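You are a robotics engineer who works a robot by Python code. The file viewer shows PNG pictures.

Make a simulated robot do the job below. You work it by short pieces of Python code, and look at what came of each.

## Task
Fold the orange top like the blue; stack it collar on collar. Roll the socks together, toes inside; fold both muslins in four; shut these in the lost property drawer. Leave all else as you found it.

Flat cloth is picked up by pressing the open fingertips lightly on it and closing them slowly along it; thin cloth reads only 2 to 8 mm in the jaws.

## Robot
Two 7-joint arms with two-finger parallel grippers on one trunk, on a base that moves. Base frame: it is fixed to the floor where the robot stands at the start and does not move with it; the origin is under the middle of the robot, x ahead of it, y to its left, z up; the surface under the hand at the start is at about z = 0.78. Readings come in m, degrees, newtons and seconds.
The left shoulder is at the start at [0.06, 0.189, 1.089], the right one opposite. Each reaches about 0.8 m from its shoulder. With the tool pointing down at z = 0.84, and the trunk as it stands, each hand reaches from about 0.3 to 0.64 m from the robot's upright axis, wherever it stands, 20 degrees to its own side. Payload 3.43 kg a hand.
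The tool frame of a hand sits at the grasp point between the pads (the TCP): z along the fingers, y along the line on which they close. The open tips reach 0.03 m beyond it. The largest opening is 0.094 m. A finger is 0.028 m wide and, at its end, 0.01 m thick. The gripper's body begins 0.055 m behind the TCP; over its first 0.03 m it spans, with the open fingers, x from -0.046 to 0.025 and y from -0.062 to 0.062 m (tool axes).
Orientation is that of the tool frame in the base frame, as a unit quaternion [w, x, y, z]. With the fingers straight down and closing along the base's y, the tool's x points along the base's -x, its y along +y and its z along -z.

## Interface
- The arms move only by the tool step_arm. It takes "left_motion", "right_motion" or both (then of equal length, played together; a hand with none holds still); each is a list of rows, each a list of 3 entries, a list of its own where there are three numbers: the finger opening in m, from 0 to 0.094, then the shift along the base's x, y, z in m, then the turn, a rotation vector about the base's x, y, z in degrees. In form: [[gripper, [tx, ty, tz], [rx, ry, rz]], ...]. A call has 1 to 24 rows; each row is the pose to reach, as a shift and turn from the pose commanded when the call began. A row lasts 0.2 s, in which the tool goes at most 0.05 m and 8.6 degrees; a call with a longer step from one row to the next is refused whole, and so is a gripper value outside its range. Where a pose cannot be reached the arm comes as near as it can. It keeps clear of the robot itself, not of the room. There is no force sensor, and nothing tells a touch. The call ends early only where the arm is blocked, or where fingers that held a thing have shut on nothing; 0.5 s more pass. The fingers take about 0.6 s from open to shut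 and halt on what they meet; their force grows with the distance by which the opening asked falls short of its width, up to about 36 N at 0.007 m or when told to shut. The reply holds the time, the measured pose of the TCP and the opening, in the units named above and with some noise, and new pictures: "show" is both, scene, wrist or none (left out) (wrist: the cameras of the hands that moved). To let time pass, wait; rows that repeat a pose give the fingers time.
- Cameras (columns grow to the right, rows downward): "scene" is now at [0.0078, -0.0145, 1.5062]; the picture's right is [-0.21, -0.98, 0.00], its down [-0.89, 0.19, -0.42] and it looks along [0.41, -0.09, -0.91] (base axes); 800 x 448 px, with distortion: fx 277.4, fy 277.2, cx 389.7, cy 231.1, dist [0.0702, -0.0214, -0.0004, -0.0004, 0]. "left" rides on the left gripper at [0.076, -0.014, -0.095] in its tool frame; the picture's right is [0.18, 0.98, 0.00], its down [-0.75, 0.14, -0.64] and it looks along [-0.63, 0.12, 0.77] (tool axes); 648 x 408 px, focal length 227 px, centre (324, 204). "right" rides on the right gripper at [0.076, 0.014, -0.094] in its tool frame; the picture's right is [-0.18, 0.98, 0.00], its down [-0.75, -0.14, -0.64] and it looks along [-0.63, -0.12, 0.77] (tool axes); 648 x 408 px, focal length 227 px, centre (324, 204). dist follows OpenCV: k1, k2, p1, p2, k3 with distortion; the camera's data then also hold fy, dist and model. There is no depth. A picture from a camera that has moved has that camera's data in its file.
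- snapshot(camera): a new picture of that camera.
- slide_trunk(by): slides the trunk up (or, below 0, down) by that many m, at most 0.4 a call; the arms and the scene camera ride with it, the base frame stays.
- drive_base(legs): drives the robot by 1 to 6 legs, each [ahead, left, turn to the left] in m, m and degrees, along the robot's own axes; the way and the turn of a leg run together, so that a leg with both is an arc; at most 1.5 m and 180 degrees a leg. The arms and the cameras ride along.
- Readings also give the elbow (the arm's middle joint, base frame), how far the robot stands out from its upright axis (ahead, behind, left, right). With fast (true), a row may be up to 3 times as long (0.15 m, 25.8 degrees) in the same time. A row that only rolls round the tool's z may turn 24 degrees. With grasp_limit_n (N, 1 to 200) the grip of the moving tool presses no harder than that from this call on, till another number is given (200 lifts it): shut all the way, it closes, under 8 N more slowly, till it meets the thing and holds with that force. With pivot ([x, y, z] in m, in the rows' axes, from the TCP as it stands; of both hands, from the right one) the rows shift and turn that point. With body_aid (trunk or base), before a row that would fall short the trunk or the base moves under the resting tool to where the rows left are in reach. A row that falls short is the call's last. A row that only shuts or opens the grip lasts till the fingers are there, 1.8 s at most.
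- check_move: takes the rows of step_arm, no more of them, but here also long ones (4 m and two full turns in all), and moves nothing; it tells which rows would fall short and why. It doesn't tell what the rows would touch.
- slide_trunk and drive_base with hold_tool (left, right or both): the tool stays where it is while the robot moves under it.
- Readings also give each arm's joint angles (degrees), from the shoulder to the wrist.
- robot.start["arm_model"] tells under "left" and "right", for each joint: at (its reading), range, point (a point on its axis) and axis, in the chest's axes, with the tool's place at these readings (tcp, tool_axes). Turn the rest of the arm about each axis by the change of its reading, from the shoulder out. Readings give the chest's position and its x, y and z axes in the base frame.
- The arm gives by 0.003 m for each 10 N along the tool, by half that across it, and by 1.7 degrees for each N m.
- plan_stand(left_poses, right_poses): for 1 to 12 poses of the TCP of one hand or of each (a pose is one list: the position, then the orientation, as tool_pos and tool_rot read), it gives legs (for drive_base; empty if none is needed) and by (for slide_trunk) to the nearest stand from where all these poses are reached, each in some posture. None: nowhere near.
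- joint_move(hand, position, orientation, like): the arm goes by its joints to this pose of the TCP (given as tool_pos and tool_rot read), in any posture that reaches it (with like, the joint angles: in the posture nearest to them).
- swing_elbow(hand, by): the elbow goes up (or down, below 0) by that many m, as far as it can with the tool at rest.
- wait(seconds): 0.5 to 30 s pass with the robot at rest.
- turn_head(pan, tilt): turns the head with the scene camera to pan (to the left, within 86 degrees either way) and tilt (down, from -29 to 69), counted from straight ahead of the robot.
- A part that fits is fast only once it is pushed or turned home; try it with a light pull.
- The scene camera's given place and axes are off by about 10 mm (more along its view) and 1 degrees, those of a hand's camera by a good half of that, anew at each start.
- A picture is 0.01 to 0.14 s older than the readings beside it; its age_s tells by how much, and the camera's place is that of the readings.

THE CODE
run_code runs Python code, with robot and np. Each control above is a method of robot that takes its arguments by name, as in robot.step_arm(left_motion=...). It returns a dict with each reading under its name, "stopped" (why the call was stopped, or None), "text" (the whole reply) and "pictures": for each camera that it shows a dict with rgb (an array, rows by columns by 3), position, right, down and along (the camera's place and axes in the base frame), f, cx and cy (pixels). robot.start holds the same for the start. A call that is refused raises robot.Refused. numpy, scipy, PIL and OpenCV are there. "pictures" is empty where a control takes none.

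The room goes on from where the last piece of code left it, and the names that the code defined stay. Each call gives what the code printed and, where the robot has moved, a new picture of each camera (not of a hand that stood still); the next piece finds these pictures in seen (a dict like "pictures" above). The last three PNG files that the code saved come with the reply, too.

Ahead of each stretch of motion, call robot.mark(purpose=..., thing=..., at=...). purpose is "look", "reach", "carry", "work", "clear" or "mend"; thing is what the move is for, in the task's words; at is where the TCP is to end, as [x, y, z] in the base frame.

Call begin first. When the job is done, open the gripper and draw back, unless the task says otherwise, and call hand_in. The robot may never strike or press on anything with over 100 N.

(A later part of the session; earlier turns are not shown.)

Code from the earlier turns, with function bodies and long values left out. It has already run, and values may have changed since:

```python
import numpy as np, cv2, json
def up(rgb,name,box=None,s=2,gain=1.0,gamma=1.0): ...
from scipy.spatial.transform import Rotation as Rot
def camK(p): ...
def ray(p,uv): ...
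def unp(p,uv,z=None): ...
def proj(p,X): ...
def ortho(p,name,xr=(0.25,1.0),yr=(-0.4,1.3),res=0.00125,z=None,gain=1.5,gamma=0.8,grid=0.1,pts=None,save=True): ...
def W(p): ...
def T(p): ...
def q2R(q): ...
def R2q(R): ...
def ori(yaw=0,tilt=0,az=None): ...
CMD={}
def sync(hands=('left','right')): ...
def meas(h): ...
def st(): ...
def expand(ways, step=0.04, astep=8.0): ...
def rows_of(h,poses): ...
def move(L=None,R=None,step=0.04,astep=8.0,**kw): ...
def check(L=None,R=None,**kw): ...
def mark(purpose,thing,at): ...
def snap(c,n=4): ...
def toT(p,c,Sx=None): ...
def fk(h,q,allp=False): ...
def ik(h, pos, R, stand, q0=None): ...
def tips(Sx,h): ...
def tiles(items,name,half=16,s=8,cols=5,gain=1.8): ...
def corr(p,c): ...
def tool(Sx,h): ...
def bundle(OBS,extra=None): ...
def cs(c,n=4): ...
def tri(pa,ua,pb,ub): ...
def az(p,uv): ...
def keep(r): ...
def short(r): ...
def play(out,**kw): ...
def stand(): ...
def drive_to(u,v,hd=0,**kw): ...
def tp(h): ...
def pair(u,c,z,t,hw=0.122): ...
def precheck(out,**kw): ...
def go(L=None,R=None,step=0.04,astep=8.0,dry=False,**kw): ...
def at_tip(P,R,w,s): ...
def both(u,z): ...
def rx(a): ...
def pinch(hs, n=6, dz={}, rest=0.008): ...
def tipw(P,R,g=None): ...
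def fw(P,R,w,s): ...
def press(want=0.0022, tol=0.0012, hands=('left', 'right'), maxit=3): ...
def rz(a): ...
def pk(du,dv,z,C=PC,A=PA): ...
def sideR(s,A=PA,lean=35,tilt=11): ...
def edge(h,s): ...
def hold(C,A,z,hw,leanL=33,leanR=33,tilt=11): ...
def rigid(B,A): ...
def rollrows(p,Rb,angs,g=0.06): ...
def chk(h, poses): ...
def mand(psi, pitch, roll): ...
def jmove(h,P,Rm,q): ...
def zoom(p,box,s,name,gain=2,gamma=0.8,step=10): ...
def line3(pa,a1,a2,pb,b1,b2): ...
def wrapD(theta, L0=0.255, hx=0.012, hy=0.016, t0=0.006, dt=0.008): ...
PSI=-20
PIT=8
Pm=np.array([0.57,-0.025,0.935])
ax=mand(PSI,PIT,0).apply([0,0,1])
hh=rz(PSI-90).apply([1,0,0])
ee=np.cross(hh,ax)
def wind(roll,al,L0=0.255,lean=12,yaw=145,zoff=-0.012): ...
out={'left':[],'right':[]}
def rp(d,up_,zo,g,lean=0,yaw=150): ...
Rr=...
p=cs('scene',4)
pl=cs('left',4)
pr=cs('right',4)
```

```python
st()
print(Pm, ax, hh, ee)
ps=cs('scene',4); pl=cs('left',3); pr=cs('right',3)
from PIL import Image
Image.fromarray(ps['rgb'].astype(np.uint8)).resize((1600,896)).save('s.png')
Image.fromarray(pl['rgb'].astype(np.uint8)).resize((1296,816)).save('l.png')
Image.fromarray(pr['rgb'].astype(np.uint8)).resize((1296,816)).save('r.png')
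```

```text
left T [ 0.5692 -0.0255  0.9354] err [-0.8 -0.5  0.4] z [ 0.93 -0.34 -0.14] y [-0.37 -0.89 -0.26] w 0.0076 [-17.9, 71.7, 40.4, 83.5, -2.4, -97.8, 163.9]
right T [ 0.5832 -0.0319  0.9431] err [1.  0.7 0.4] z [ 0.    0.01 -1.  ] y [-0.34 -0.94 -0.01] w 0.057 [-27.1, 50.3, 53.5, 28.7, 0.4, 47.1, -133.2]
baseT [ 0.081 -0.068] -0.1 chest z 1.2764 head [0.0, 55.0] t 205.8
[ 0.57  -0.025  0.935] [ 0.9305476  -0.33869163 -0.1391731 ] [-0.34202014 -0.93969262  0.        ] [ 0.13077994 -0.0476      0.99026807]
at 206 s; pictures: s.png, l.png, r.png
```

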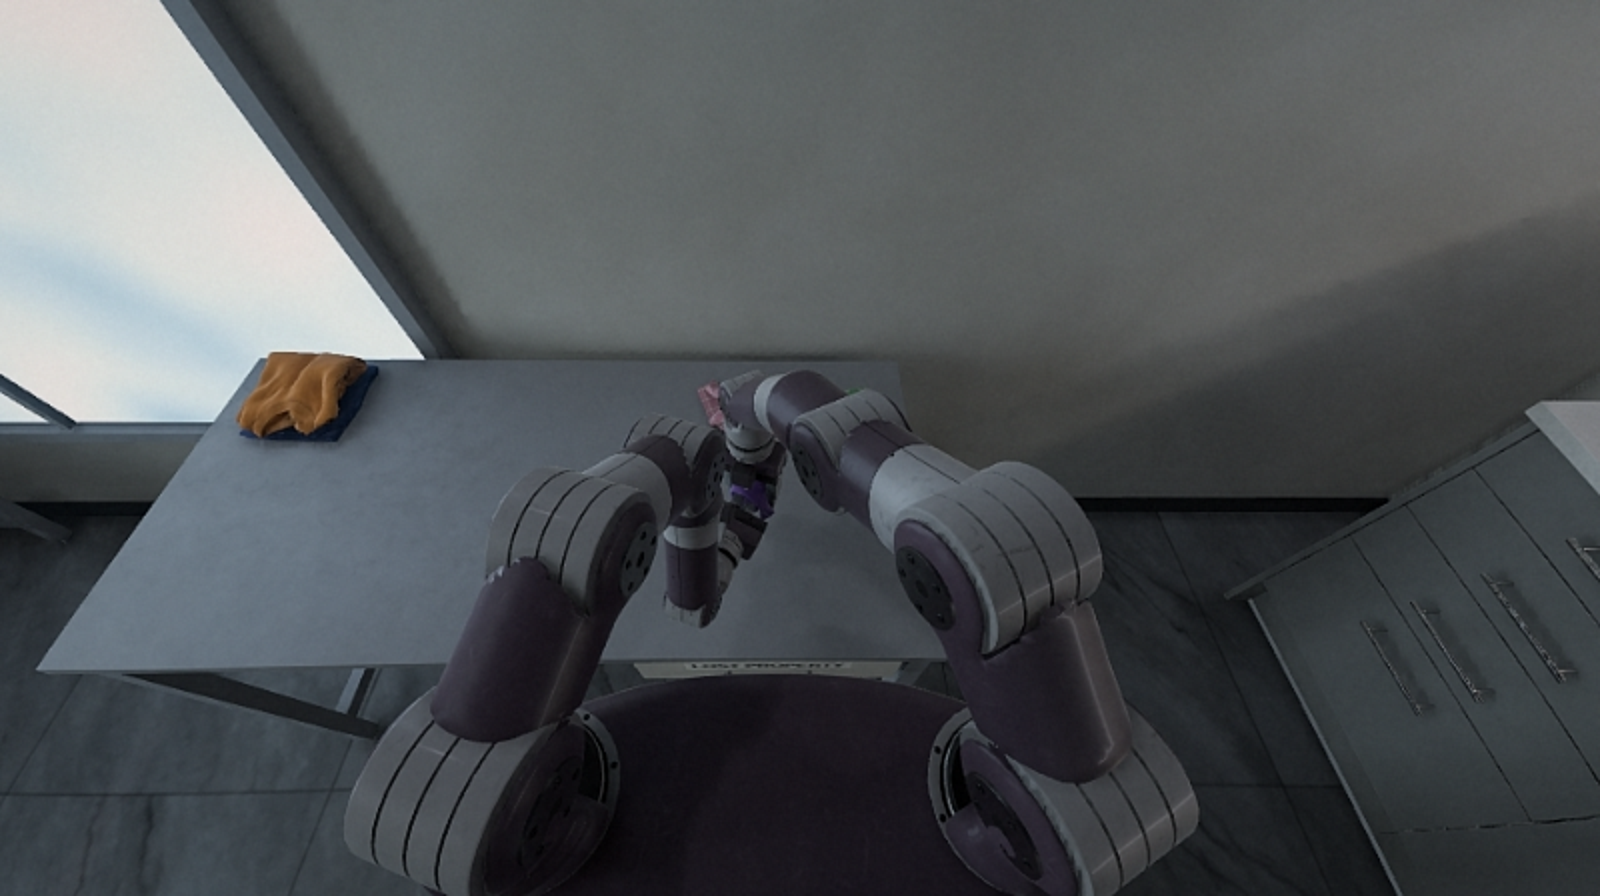

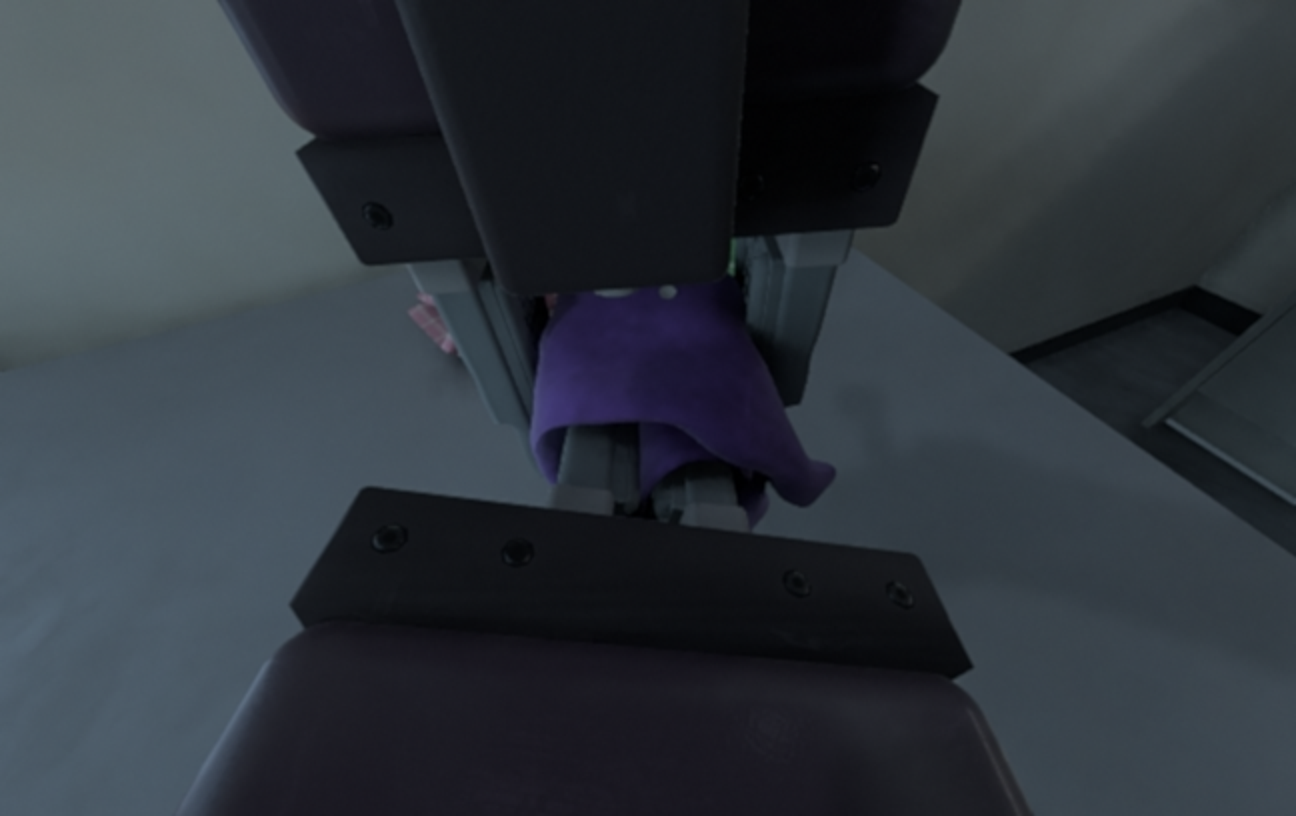

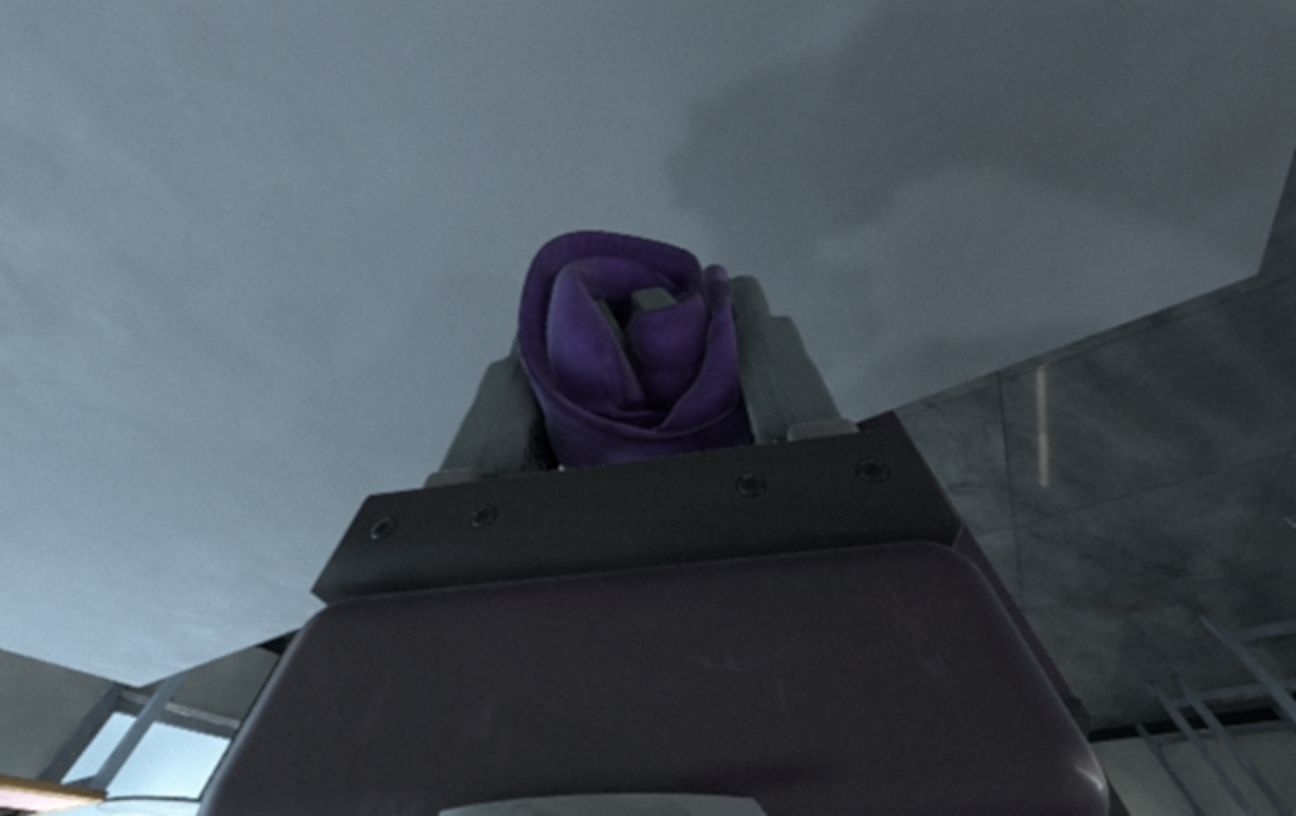

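```python
import time
mark('clear','socks',Pm-ax*0.09)
pR,RR,gR=CMD['right']
go(L=[(Pm,mand(PSI,PIT,-152),0.012),(Pm-ax*0.002,None,0.012),(Pm-ax*0.02,None,0.012)],
   R=[(pR,RR,0.057),(pR,RR,0.057),(pR,RR,0.057)],step=0.006,astep=6)
st()
pl=cs('left',3); pr=cs('right',3)
up(pl['rgb'],'l.png',(180,100,480,320),4,1.6,0.8); up(pr['rgb'],'r.png',(180,70,480,290),4,1.6,0.8)
```

```text
left T [ 0.5545 -0.0196  0.9374] err [ 3.1 -1.4 -0.4] z [ 0.93 -0.34 -0.14] y [-0.37 -0.81 -0.46] w 0.0097 [-17.7, 70.8, 42.6, 85.0, -2.6, -100.6, 151.6]
right T [ 0.581  -0.0307  0.9441] err [-1.2  1.9  1.4] z [-0.01  0.01 -1.  ] y [-0.34 -0.94 -0.  ] w 0.0586 [-27.3, 50.2, 53.4, 28.9, 0.5, 47.7, -133.2]
baseT [ 0.081 -0.068] -0.1 chest z 1.2764 head [0.0, 55.0] t 207.8
at 208 s; pictures: scene, left, l.png, r.png
```

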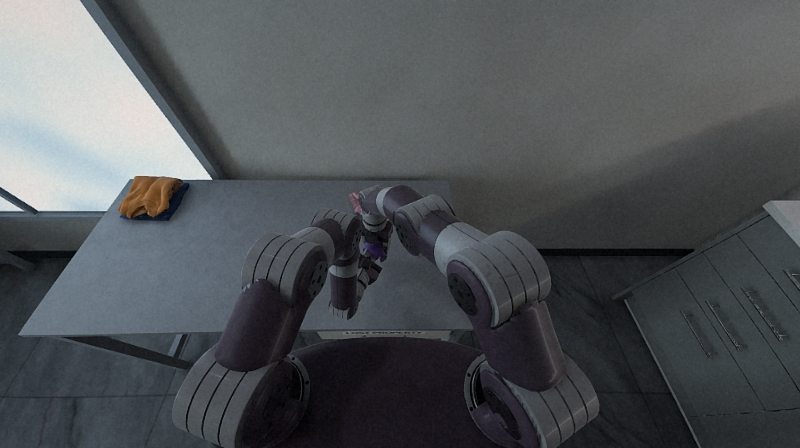

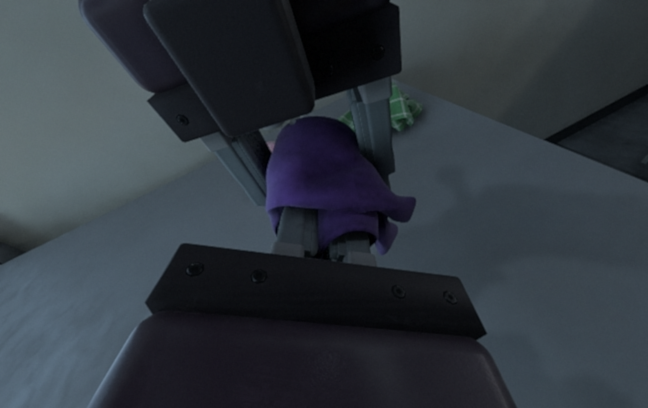

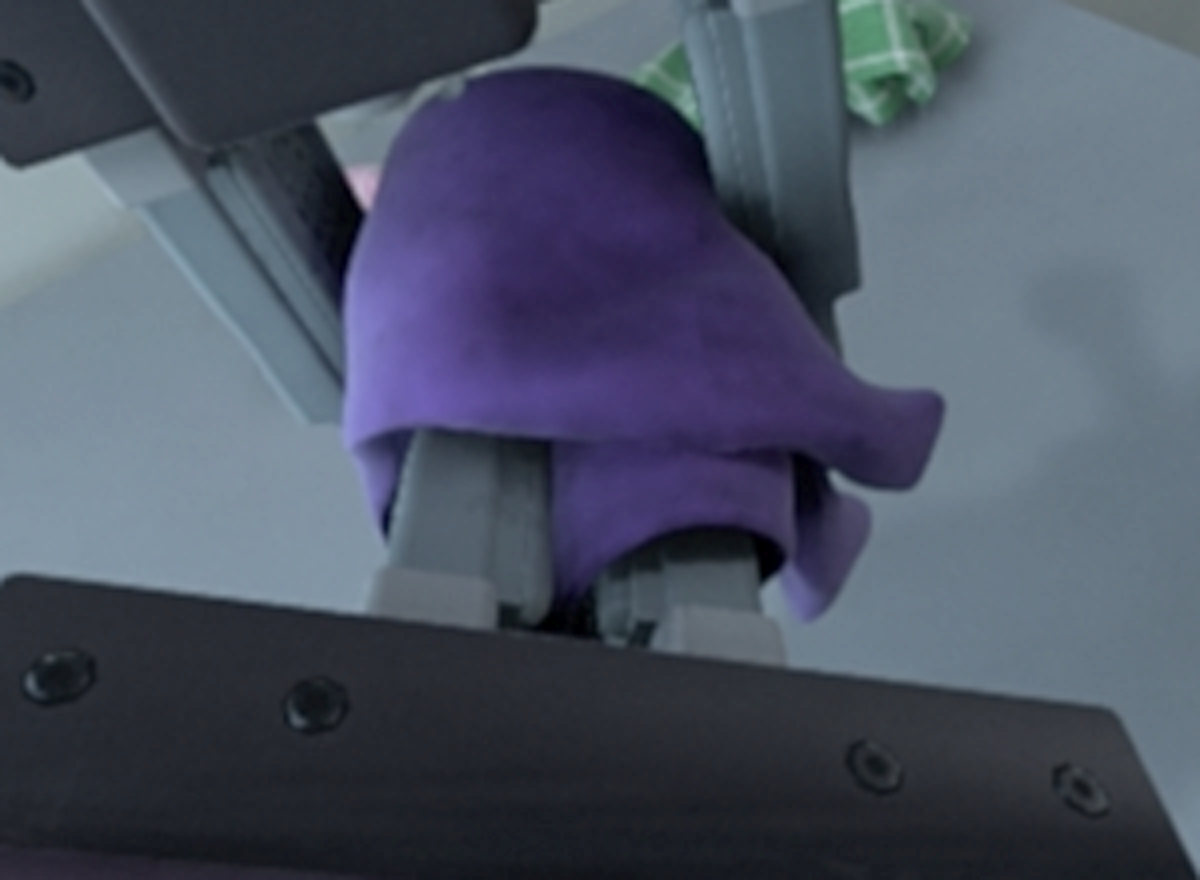

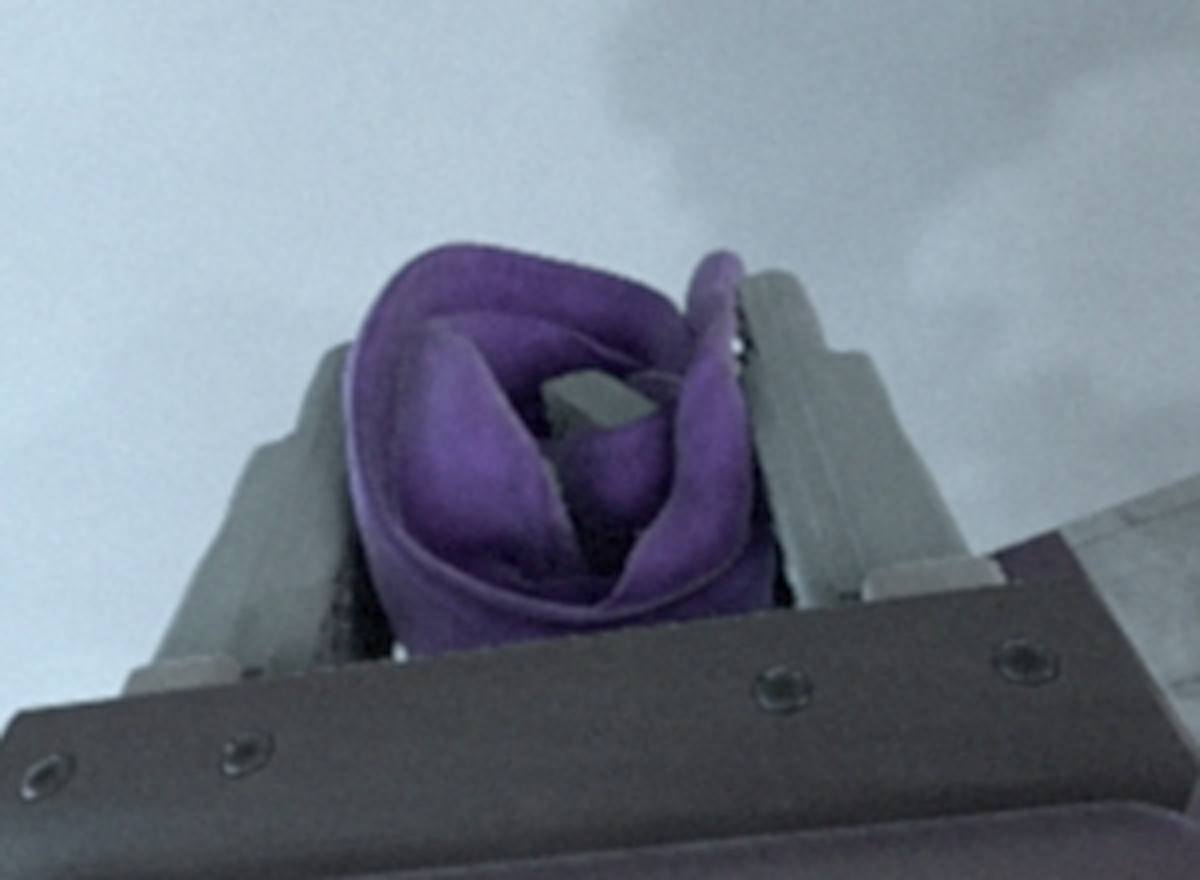

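```python
pR,RR,gR=CMD['right']
go(L=[(Pm-ax*0.032,None,0.013),(Pm-ax*0.04,None,0.013)],
   R=[(pR,RR,0.046),(pR,RR,0.036)],step=0.004,astep=6,grasp_limit_n=12)
st()
pl=cs('left',3); pr=cs('right',3)
up(pl['rgb'],'l.png',(180,80,480,300),4,1.6,0.8); up(pr['rgb'],'r.png',(180,70,480,290),4,1.6,0.8)
```

```text
left T [ 0.5326 -0.0115  0.94  ] err [-0.1 -0.  -0.6] z [ 0.93 -0.35 -0.14] y [-0.37 -0.81 -0.46] w 0.0111 [-17.3, 70.0, 45.3, 87.3, -3.2, -104.8, 150.9]
right T [ 0.5835 -0.0322  0.9436] err [1.3 0.4 0.9] z [ 0.    0.01 -1.  ] y [-0.34 -0.94 -0.01] w 0.0494 [-27.1, 50.2, 53.4, 28.8, 0.2, 47.1, -133.2]
baseT [ 0.081 -0.068] -0.1 chest z 1.2764 head [0.0, 55.0] t 212.1
at 212 s; pictures: scene, right, left, l.png, r.png
```

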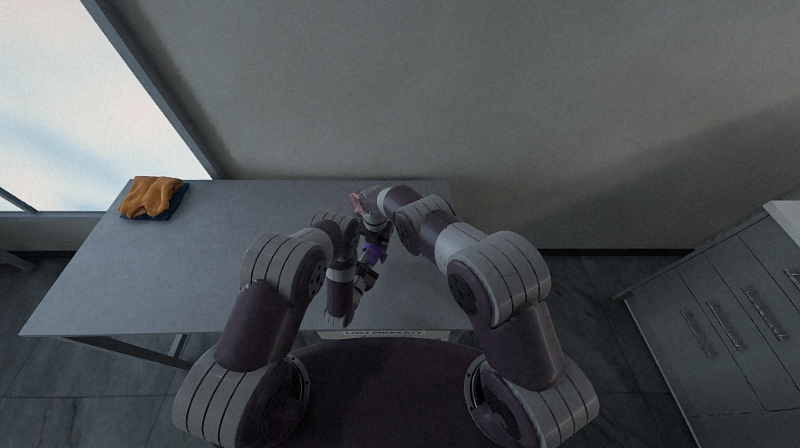

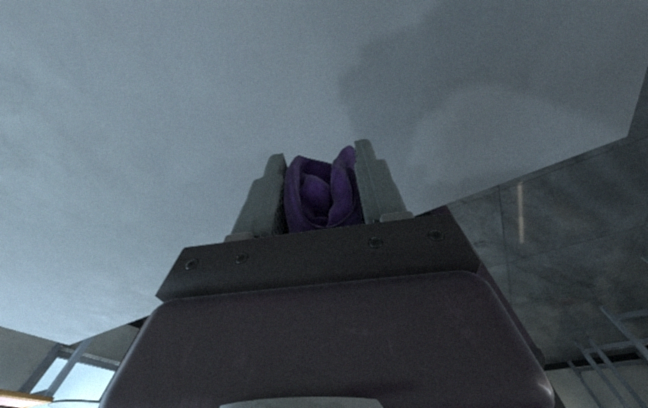

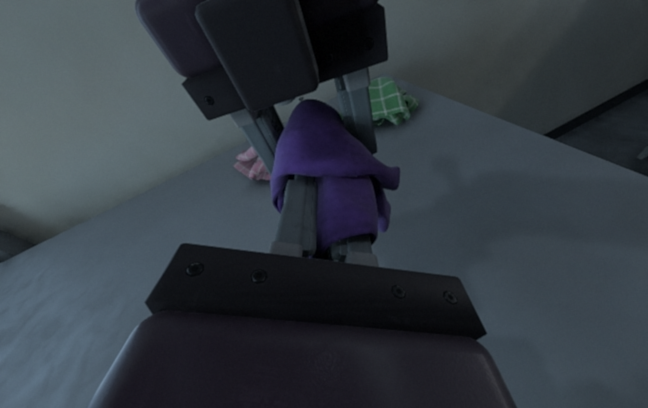

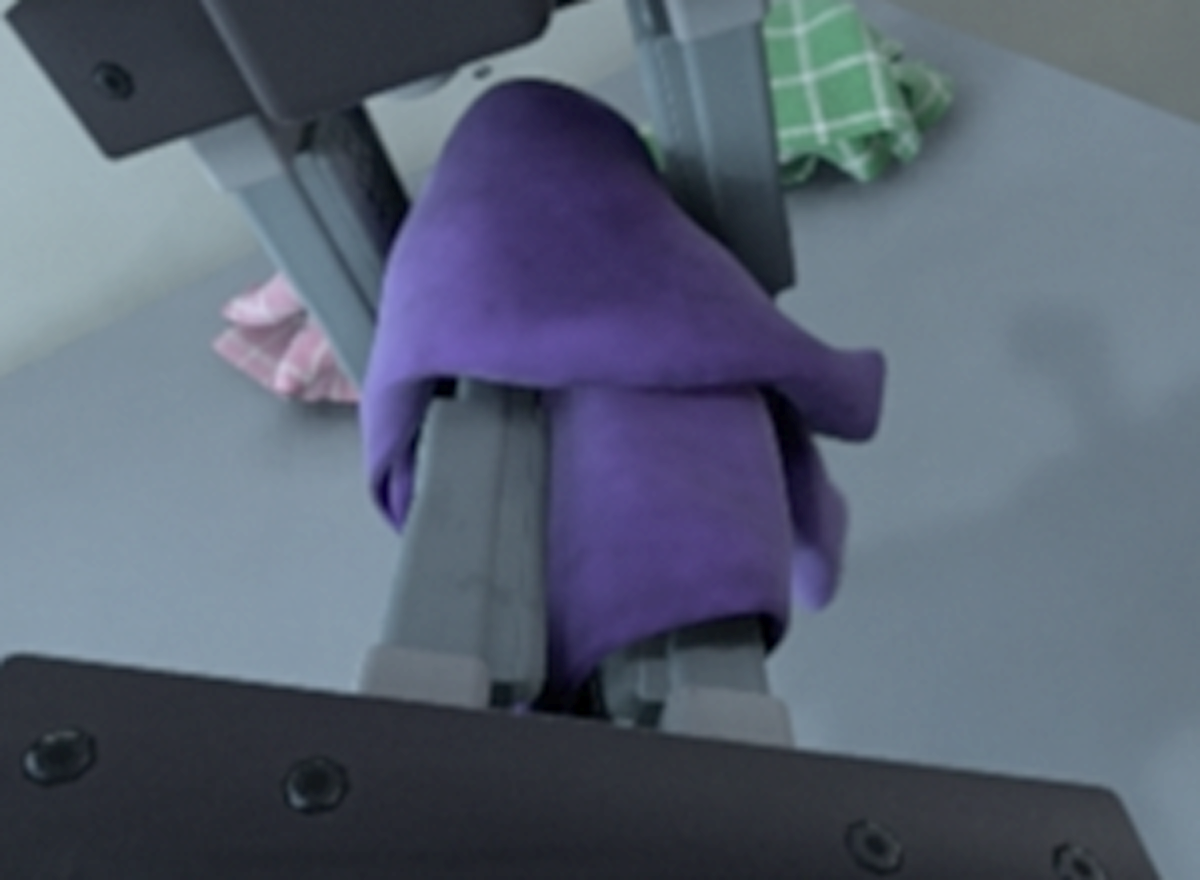

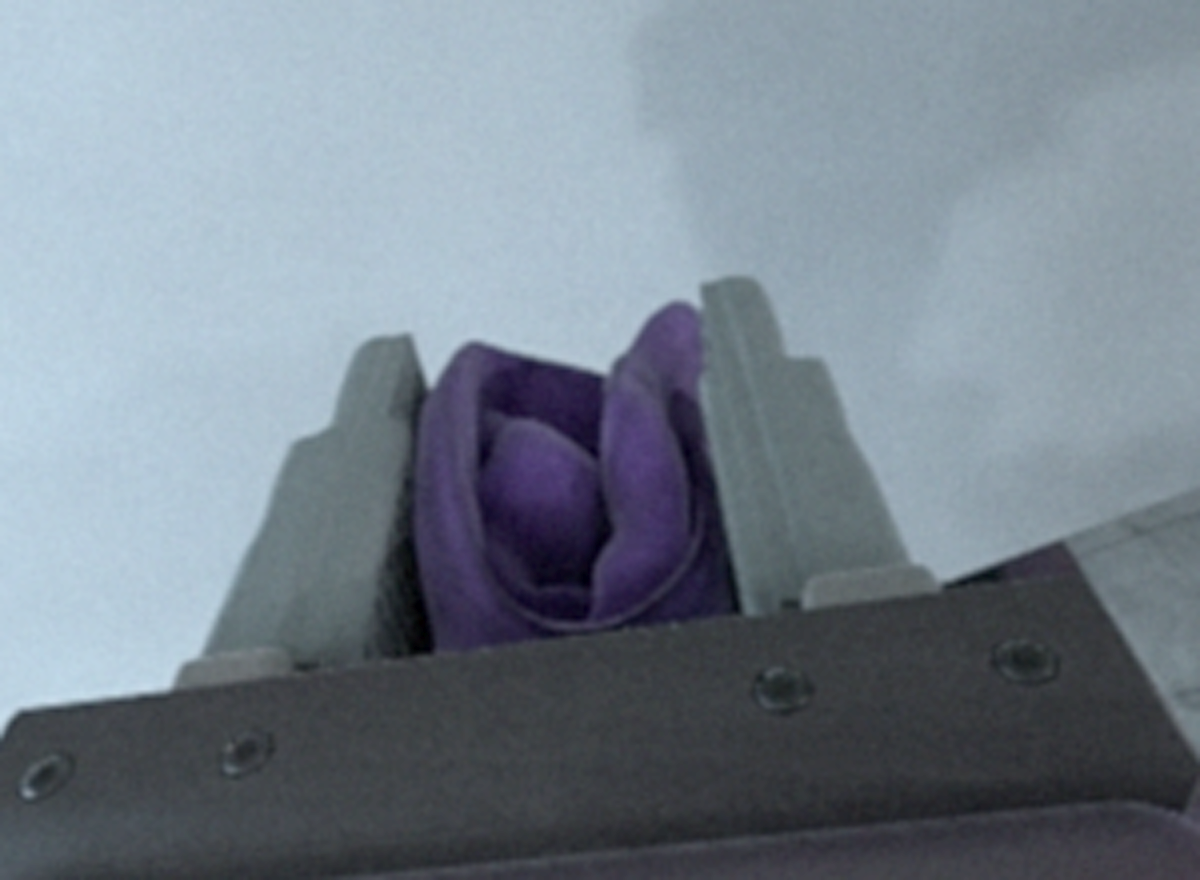

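```python
go(L=[(Pm-ax*0.04,None,0.022),(Pm-ax*0.04,None,0.022)],step=0.004,grasp_limit_n=200)
st()
pl=cs('left',3)
up(pl['rgb'],'l0.png',(180,80,480,300),4,1.6,0.8)
go(L=[(Pm-ax*0.048,None,0.022)],step=0.004)
st()
pl=cs('left',3); pr=cs('right',3)
up(pl['rgb'],'l.png',(180,80,480,300),4,1.6,0.8); up(pr['rgb'],'r.png',(180,70,480,290),4,1.6,0.8)
```

```text
left T [ 0.5311 -0.0105  0.94  ] err [-1.6  0.9 -0.6] z [ 0.93 -0.34 -0.14] y [-0.37 -0.81 -0.46] w 0.0211 [-17.4, 69.8, 45.4, 87.7, -2.9, -104.8, 150.9]
right T [ 0.5841 -0.0327  0.9431] err [ 2.  -0.1  0.4] z [ 0.  0. -1.] y [-0.34 -0.94 -0.  ] w 0.0367 [-27.0, 50.6, 53.0, 28.8, 0.1, 47.4, -132.9]
baseT [ 0.081 -0.068] -0.1 chest z 1.2764 head [0.0, 55.0] t 215.5
left T [ 0.5256 -0.008   0.9418] err [0.3 0.8 0.1] z [ 0.93 -0.34 -0.14] y [-0.37 -0.81 -0.46] w 0.0219 [-17.2, 69.3, 46.2, 88.4, -3.0, -106.0, 150.8]
right T [ 0.5831 -0.0332  0.9425] err [ 0.9 -0.6 -0.2] z [-0.  0. -1.] y [-0.34 -0.94  0.  ] w 0.0362 [-27.1, 50.6, 53.1, 28.8, 0.1, 47.4, -133.0]
baseT [ 0.081 -0.068] -0.1 chest z 1.2764 head [0.0, 55.0] t 216.7
at 217 s; pictures: scene, right, left, l0.png, l.png, r.png
```

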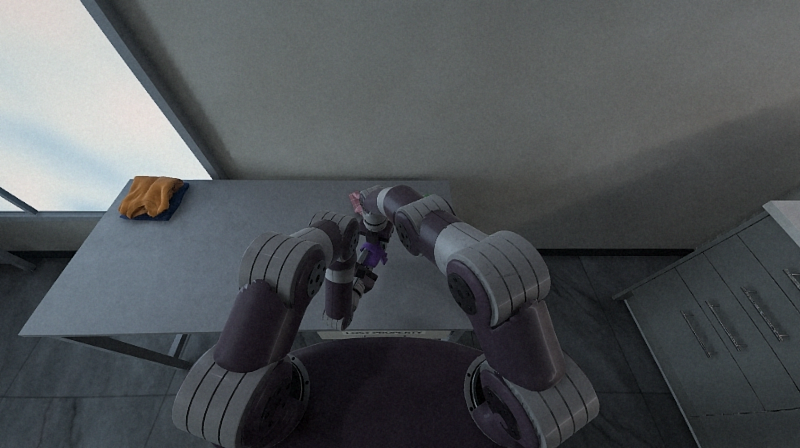

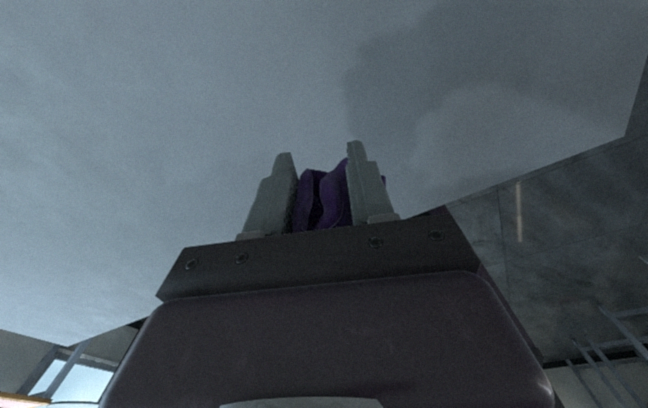

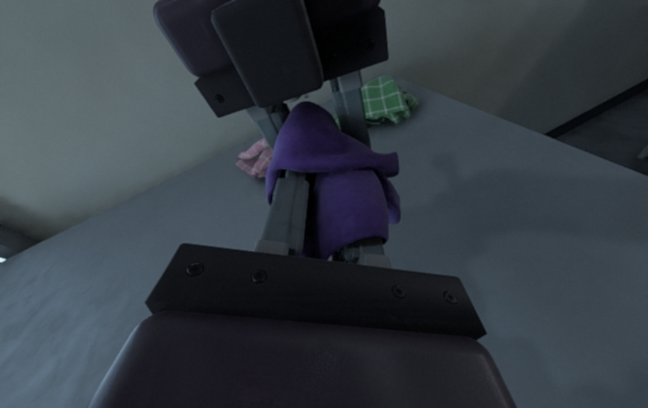

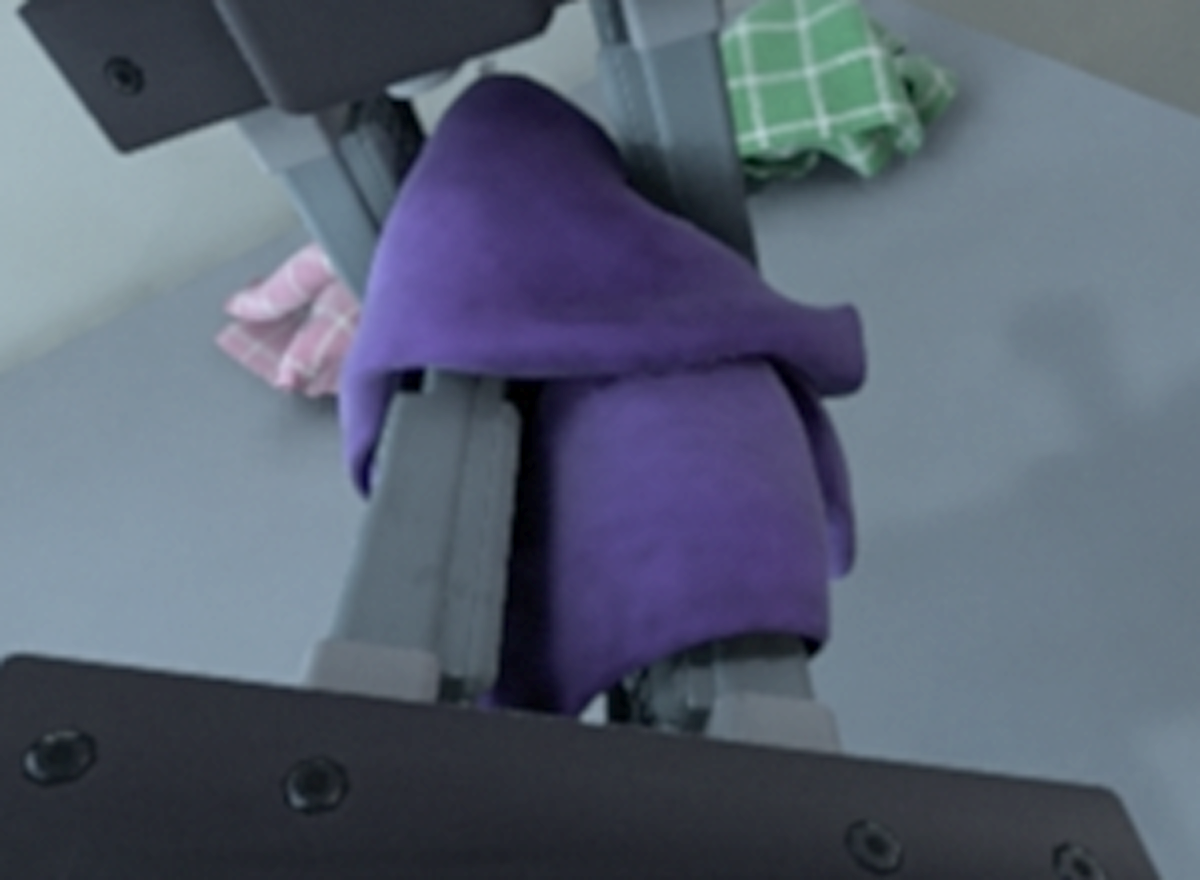

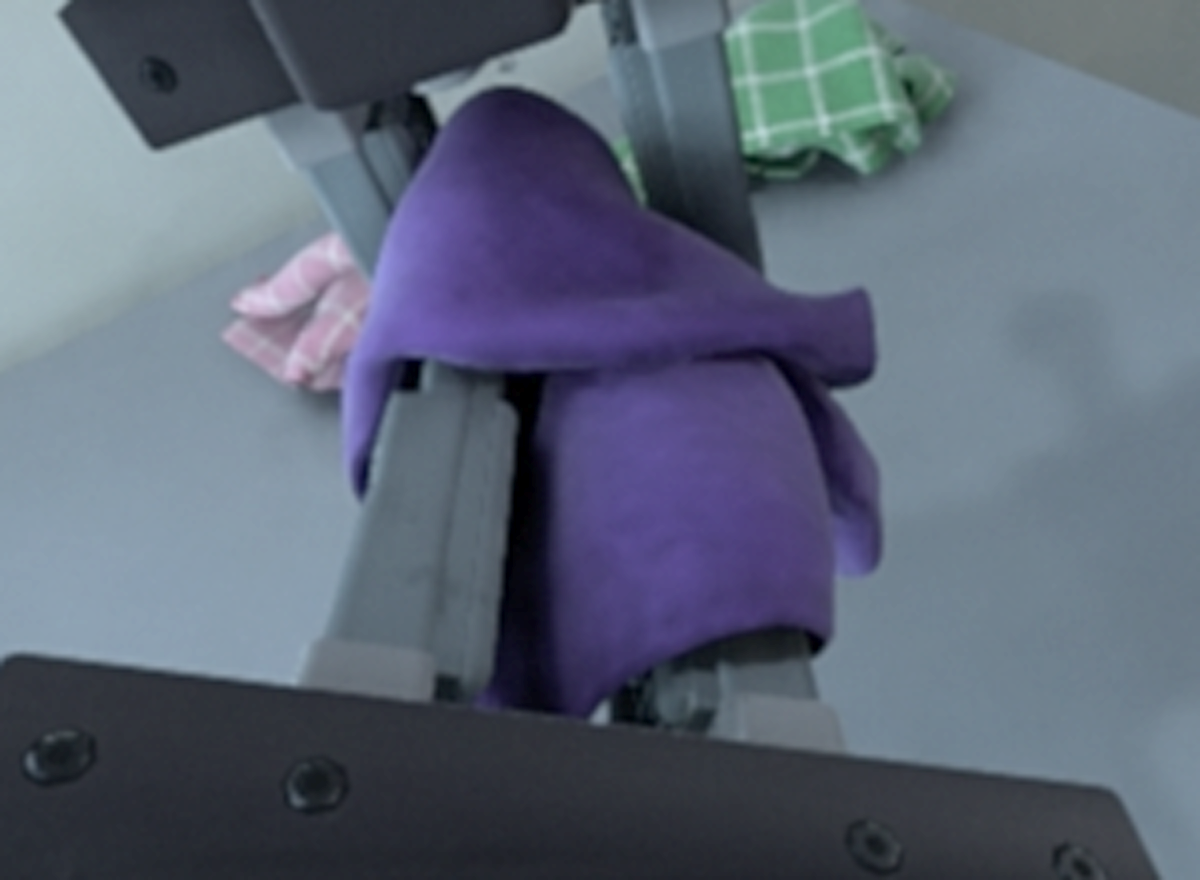

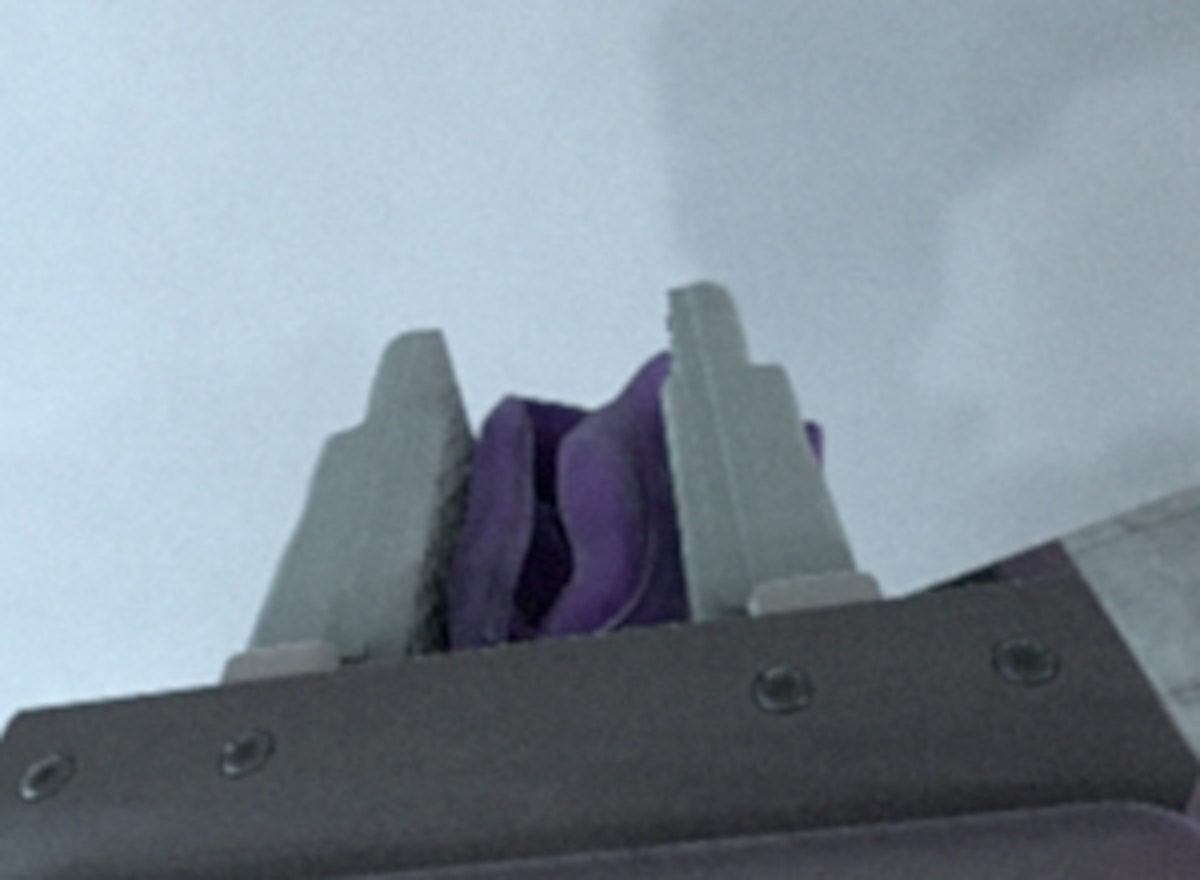

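```python
mark('mend','socks',Pm-ax*0.02)
pR,RR,gR=CMD['right']
go(L=[(Pm-ax*0.048,mand(PSI,PIT,-160),0.0),(Pm-ax*0.048,None,0.0),(Pm-ax*0.036,mand(PSI,PIT,-164),0.0)],
   R=[(pR,RR,0.02),(pR,RR,0.016),(pR,RR,0.016)],step=0.004,astep=4,grasp_limit_n=200)
st()
pl=cs('left',3); pr=cs('right',3)
up(pl['rgb'],'l.png',(180,80,480,300),4,1.6,0.8); up(pr['rgb'],'r.png',(180,70,480,290),4,1.6,0.8)
```

```text
left T [ 0.5331 -0.011   0.9399] err [-3.4  1.9 -0.1] z [ 0.93 -0.34 -0.14] y [-0.36 -0.89 -0.27] w 0.0081 [-17.5, 69.8, 45.4, 87.3, -2.6, -104.6, 162.8]
right T [ 0.5854 -0.034   0.9428] err [ 3.2 -1.3  0.1] z [-0. -0. -1.] y [-0.34 -0.94  0.  ] w 0.0151 [-26.9, 51.1, 52.5, 28.6, -0.1, 47.8, -132.9]
baseT [ 0.081 -0.068] -0.1 chest z 1.2764 head [0.0, 55.0] t 219.4
at 219 s; pictures: scene, right, left, l.png, r.png
```

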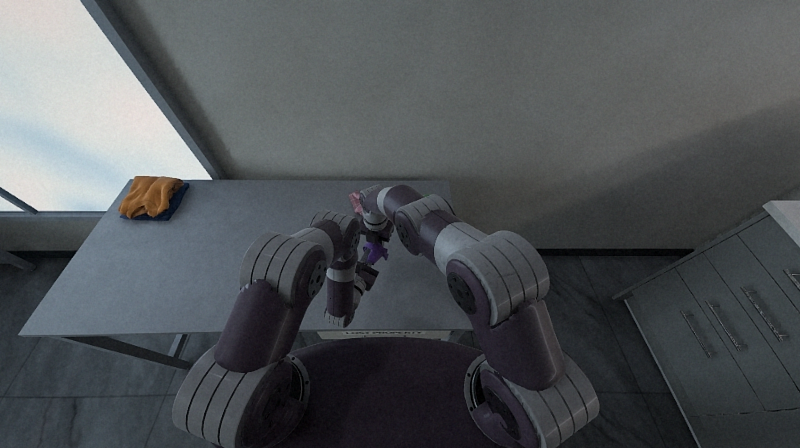

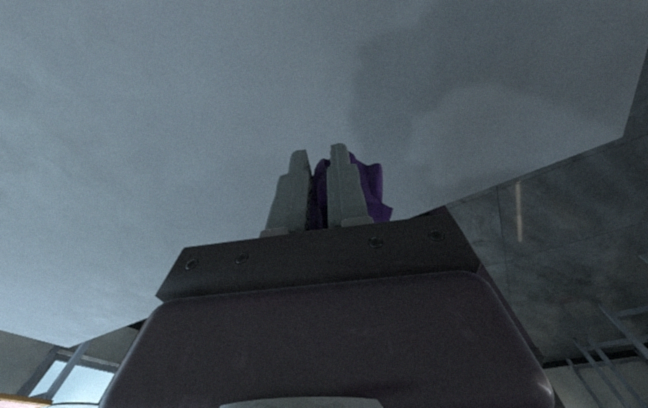

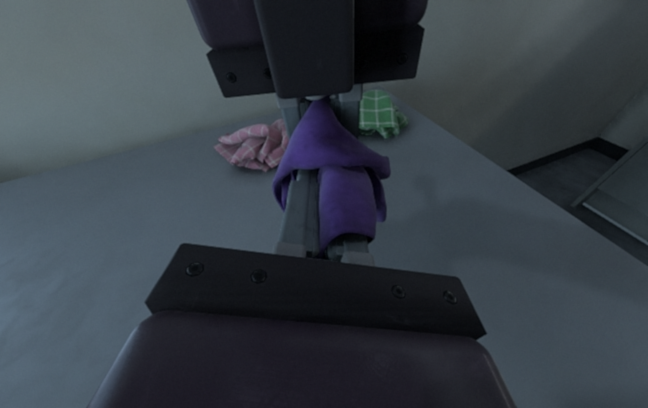

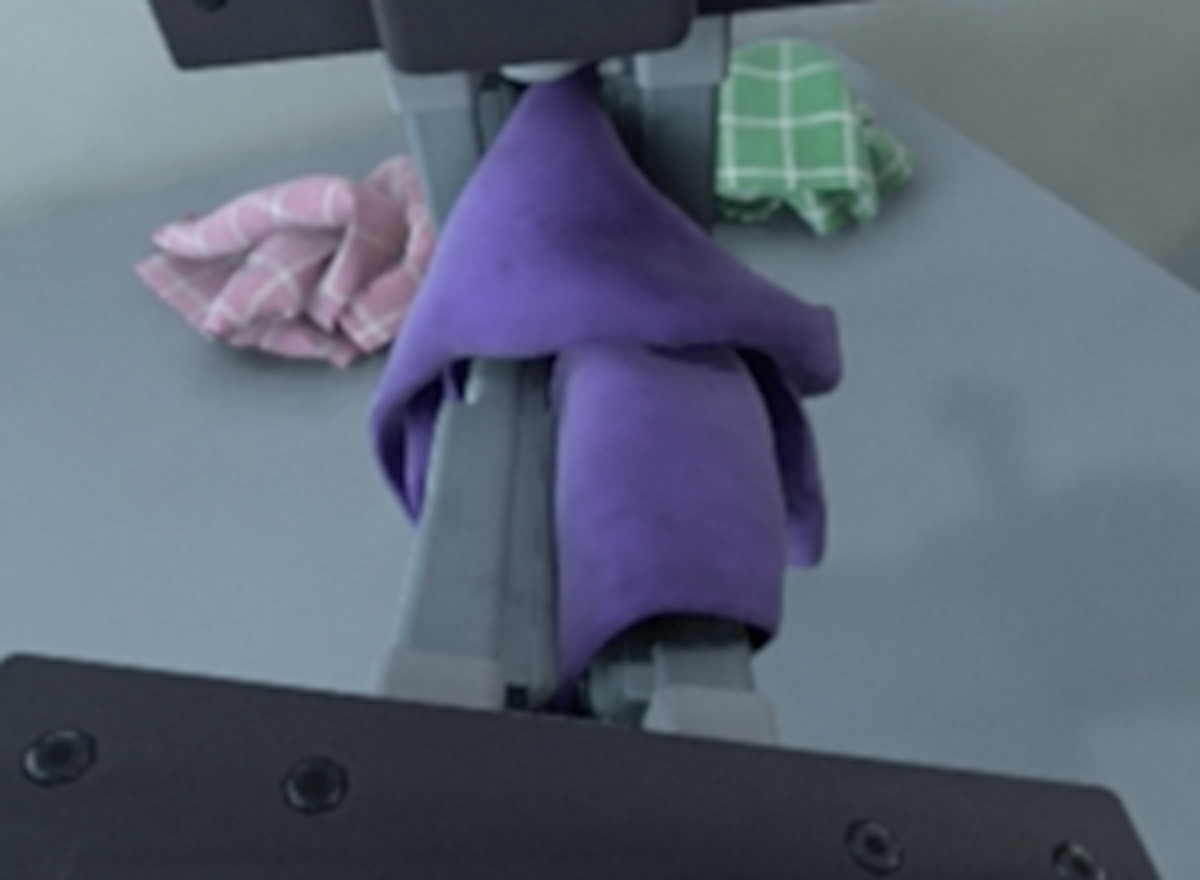

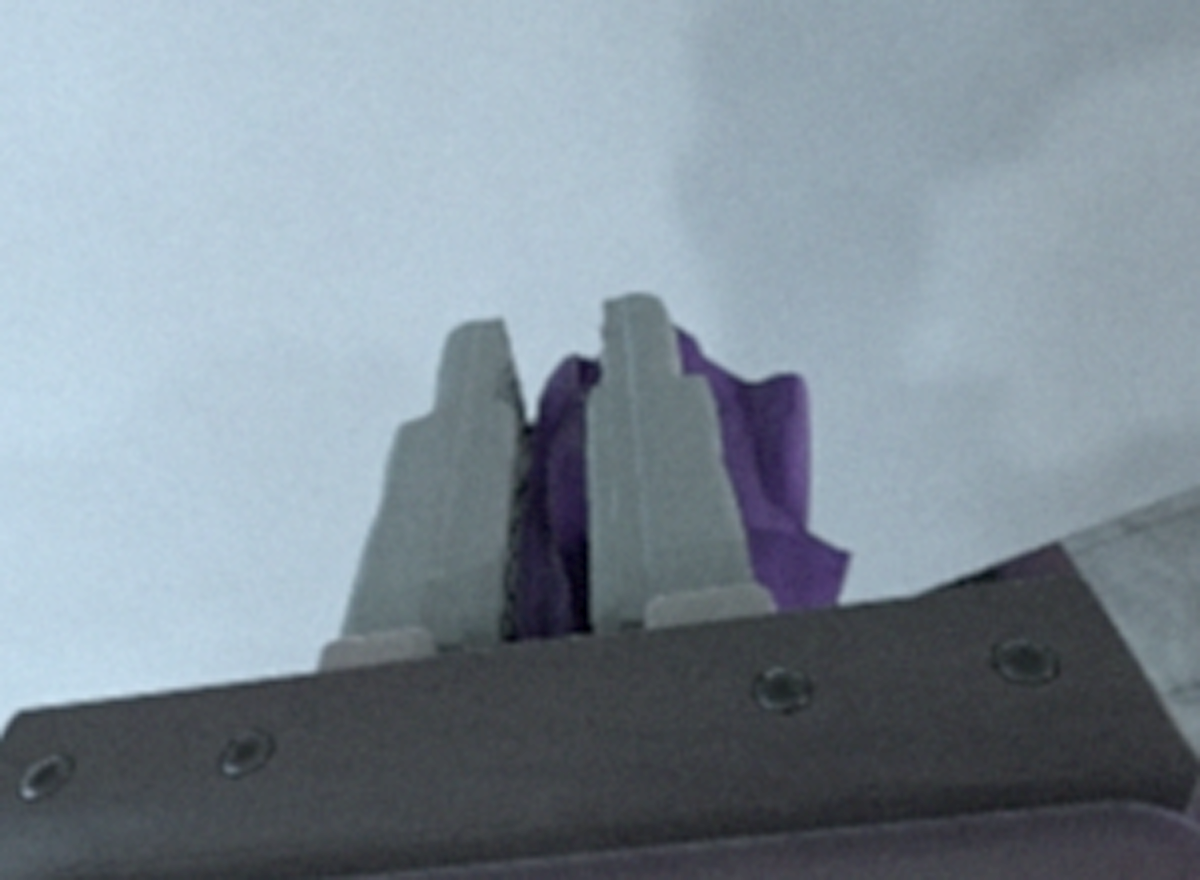

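```python
pR,RR,gR=CMD['right']; RL=CMD['left'][1]; pL=Pm-ax*0.045
def tipped(psi,pit,P):
    D=mand(psi,pit,0)*mand(PSI,PIT,0).inv()
    return (P+D.apply(pL-pR),D*RL,0.0),(P,D*RR,0.012),D
for psi1,pit1,P1 in [(-90,82,[0.55,-0.05,0.93]),(-75,82,[0.55,-0.05,0.93]),(-90,82,[0.5,-0.05,0.93]),(-100,80,[0.5,-0.05,0.93]),(-90,70,[0.53,-0.05,0.93])]:
    Lw=[];Rw=[]
    for f in np.linspace(0,1,9):
        a,b,D=tipped(PSI+(psi1-PSI)*f,PIT+(pit1-PIT)*f**1.3,pR+(np.array(P1)-pR)*f)
        Lw.append(a);Rw.append(b)
    print(psi1,pit1,P1); go(L=Lw,R=Rw,dry=True)
    sd=(0.081,-0.068,0,1.2764)
    try:
        print(ik('left',a[0],a[1],sd,None)); print(ik('right',b[0],b[1],sd,None))
    except Exception as e: print(e)
```

```text
-90 82 [0.55, -0.05, 0.93]
CHECK(17 rows): left hand would fall short: row 13, 14, 15, 16, 17 (row 13: joint 7 at its end (1 is at the shoulder); short by 0.007 m and 7.0 degrees; no clear posture reaches the last pose from here; it does with the base 0.1 m ahead and 0.0 to the left; with body_aid the robot looks for a place from which the rows are in reach)
right hand would fall short: row 12, 13, 14, 15, 16, 17 (row 12: joint 6 at its end (1 is at the shoulder); short by 0.001 m and 5.0 degrees; another posture of the arm reaches the last pose; with body_aid the robot looks for a place from which the rows are in reach)
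not ok
(array([-16.99494698,  61.47164909,  -9.01038254, 103.76212709,
        20.17679959,  22.7686812 ,  72.43348669]), np.float64(0.0001846521580545229), np.float64(0.0))
(array([  -7.20222267,   47.41528649,   71.75047403,   37.29969641,
         90.00786625,   53.        , -155.35667126]), np.float64(9.392207294078469), np.float64(19.509828009981568))
-75 82 [0.55, -0.05, 0.93]
CHECK(17 rows): left hand would fall short: row 14, 15, 16, 17 (row 14: joint 7 at its end (1 is at the shoulder); short by 0.006 m and 7.0 degrees; no clear posture reaches the last pose from here; it does with the base 0.1 m ahead and 0.0 to the left; with body_aid the robot looks for a place from which the rows are in reach)
right hand would fall short: row 10, 11, 12, 13, 14, 15, 16, 17 (row 10: joint 6 at its end (1 is at the shoulder); short by 0.002 m and 8.0 degrees; another posture of the arm reaches the last pose; with body_aid the robot looks for a place from which the rows are in reach)
not ok
(array([-17.58372655,  48.66390113,  14.42462249,  93.43107635,
        19.78828077,  20.34048887,  88.19648252]), np.float64(0.00021608789353228655), np.float64(0.0))
(array([  -7.05249703,   84.17736328,  -12.31106364,   94.4791075 ,
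         80.69290759,   53.        , -166.96084775]), np.float64(9.135881746029025), np.float64(23.443735411853464))
-90 82 [0.5, -0.05, 0.93]
CHECK(17 rows): left hand would fall short: row 14, 15, 16, 17 (row 14: joint 7 at its end (1 is at the shoulder); short by 0.004 m and 5.0 degrees; no clear posture reaches the last pose from here; it does with the base 0.1 m ahead and 0.0 to the left; it does with the tool turned by [-5.0, -14.0, 2.0] degrees about the base axes; with body_aid the robot looks for a place from which the rows are in reach)
right hand would fall short: row 14, 15, 16, 17 (row 14: joint 6 at its end (1 is at the shoulder); short by 0.003 m and 7.0 degrees; another posture of the arm reaches the last pose; with body_aid the robot looks for a place from which the rows are in reach)
not ok
(array([-19.19866236,  43.56270466,  18.31051391, 100.72130439,
        27.45641222,  16.62191407,  66.90477444]), np.float64(0.0001837766847660724), np.float64(0.0))
(array([  -8.25612606,   36.04384381,   93.        ,   28.2547296 ,
         91.06470038,   53.        , -156.15145615]), np.float64(10.097416824311143), np.float64(19.10573013719106))
-100 80 [0.5, -0.05, 0.93]
CHECK(17 rows): left hand would fall short: row 14, 15, 16, 17 (row 14: joint 7 at its end (1 is at the shoulder); short by 0.007 m and 9.0 degrees; no clear posture reaches the last pose from here; it does with the base 0.1 m ahead and 0.0 to the left; it does with the tool turned by [-8.0, -13.0, 3.0] degrees about the base axes; with body_aid the robot looks for a place from which the rows are in reach)
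right hand would fall short: row 15, 16, 17 (row 15: joint 6 at its end (1 is at the shoulder); short by 0.006 m and 9.0 degrees; another posture of the arm reaches the last pose; with body_aid the robot looks for a place from which the rows are in reach)
not ok
(array([-17.64359179,  59.13680234, -12.32436924, 124.47046648,
       -87.7062356 , -10.01235922, 169.99999992]), np.float64(8.865271784154162), np.float64(7.778058986442463))
(array([  -8.1091815 ,   35.54321773,   93.        ,   31.92293732,
         99.6442298 ,   53.        , -159.05080816]), np.float64(8.140358569337396), np.float64(14.086985215464969))
-90 70 [0.53, -0.05, 0.93]
CHECK(17 rows): left hand would fall short: row 14, 15, 16, 17 (row 14: joint 7 at its end (1 is at the shoulder); short by 0.003 m and 3.0 degrees; the last pose is in reach with the trunk moved by 0.05 m; with body_aid the robot looks for a place from which the rows are in reach)
right hand would fall short: row 16, 17 (row 16: joint 6 at its end (1 is at the shoulder); short by 0.003 m and 5.0 degrees; another posture of the arm reaches the last pose; with body_aid the robot looks for a place from which the rows are in reach)
not ok
(array([-10.5798362 ,  62.08929285, -12.32409326, 120.91493566,
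       -84.00600134, -19.66463846, 170.        ]), np.float64(8.357452289322348), np.float64(7.414663618549266))
(array([  -6.54232756,   58.90571017,   37.22638508,   71.85171156,
         89.99957296,   53.        , -166.25367761]), np.float64(2.200920718207401), np.float64(8.324091659099684))
at 219 s; pictures: scene
```

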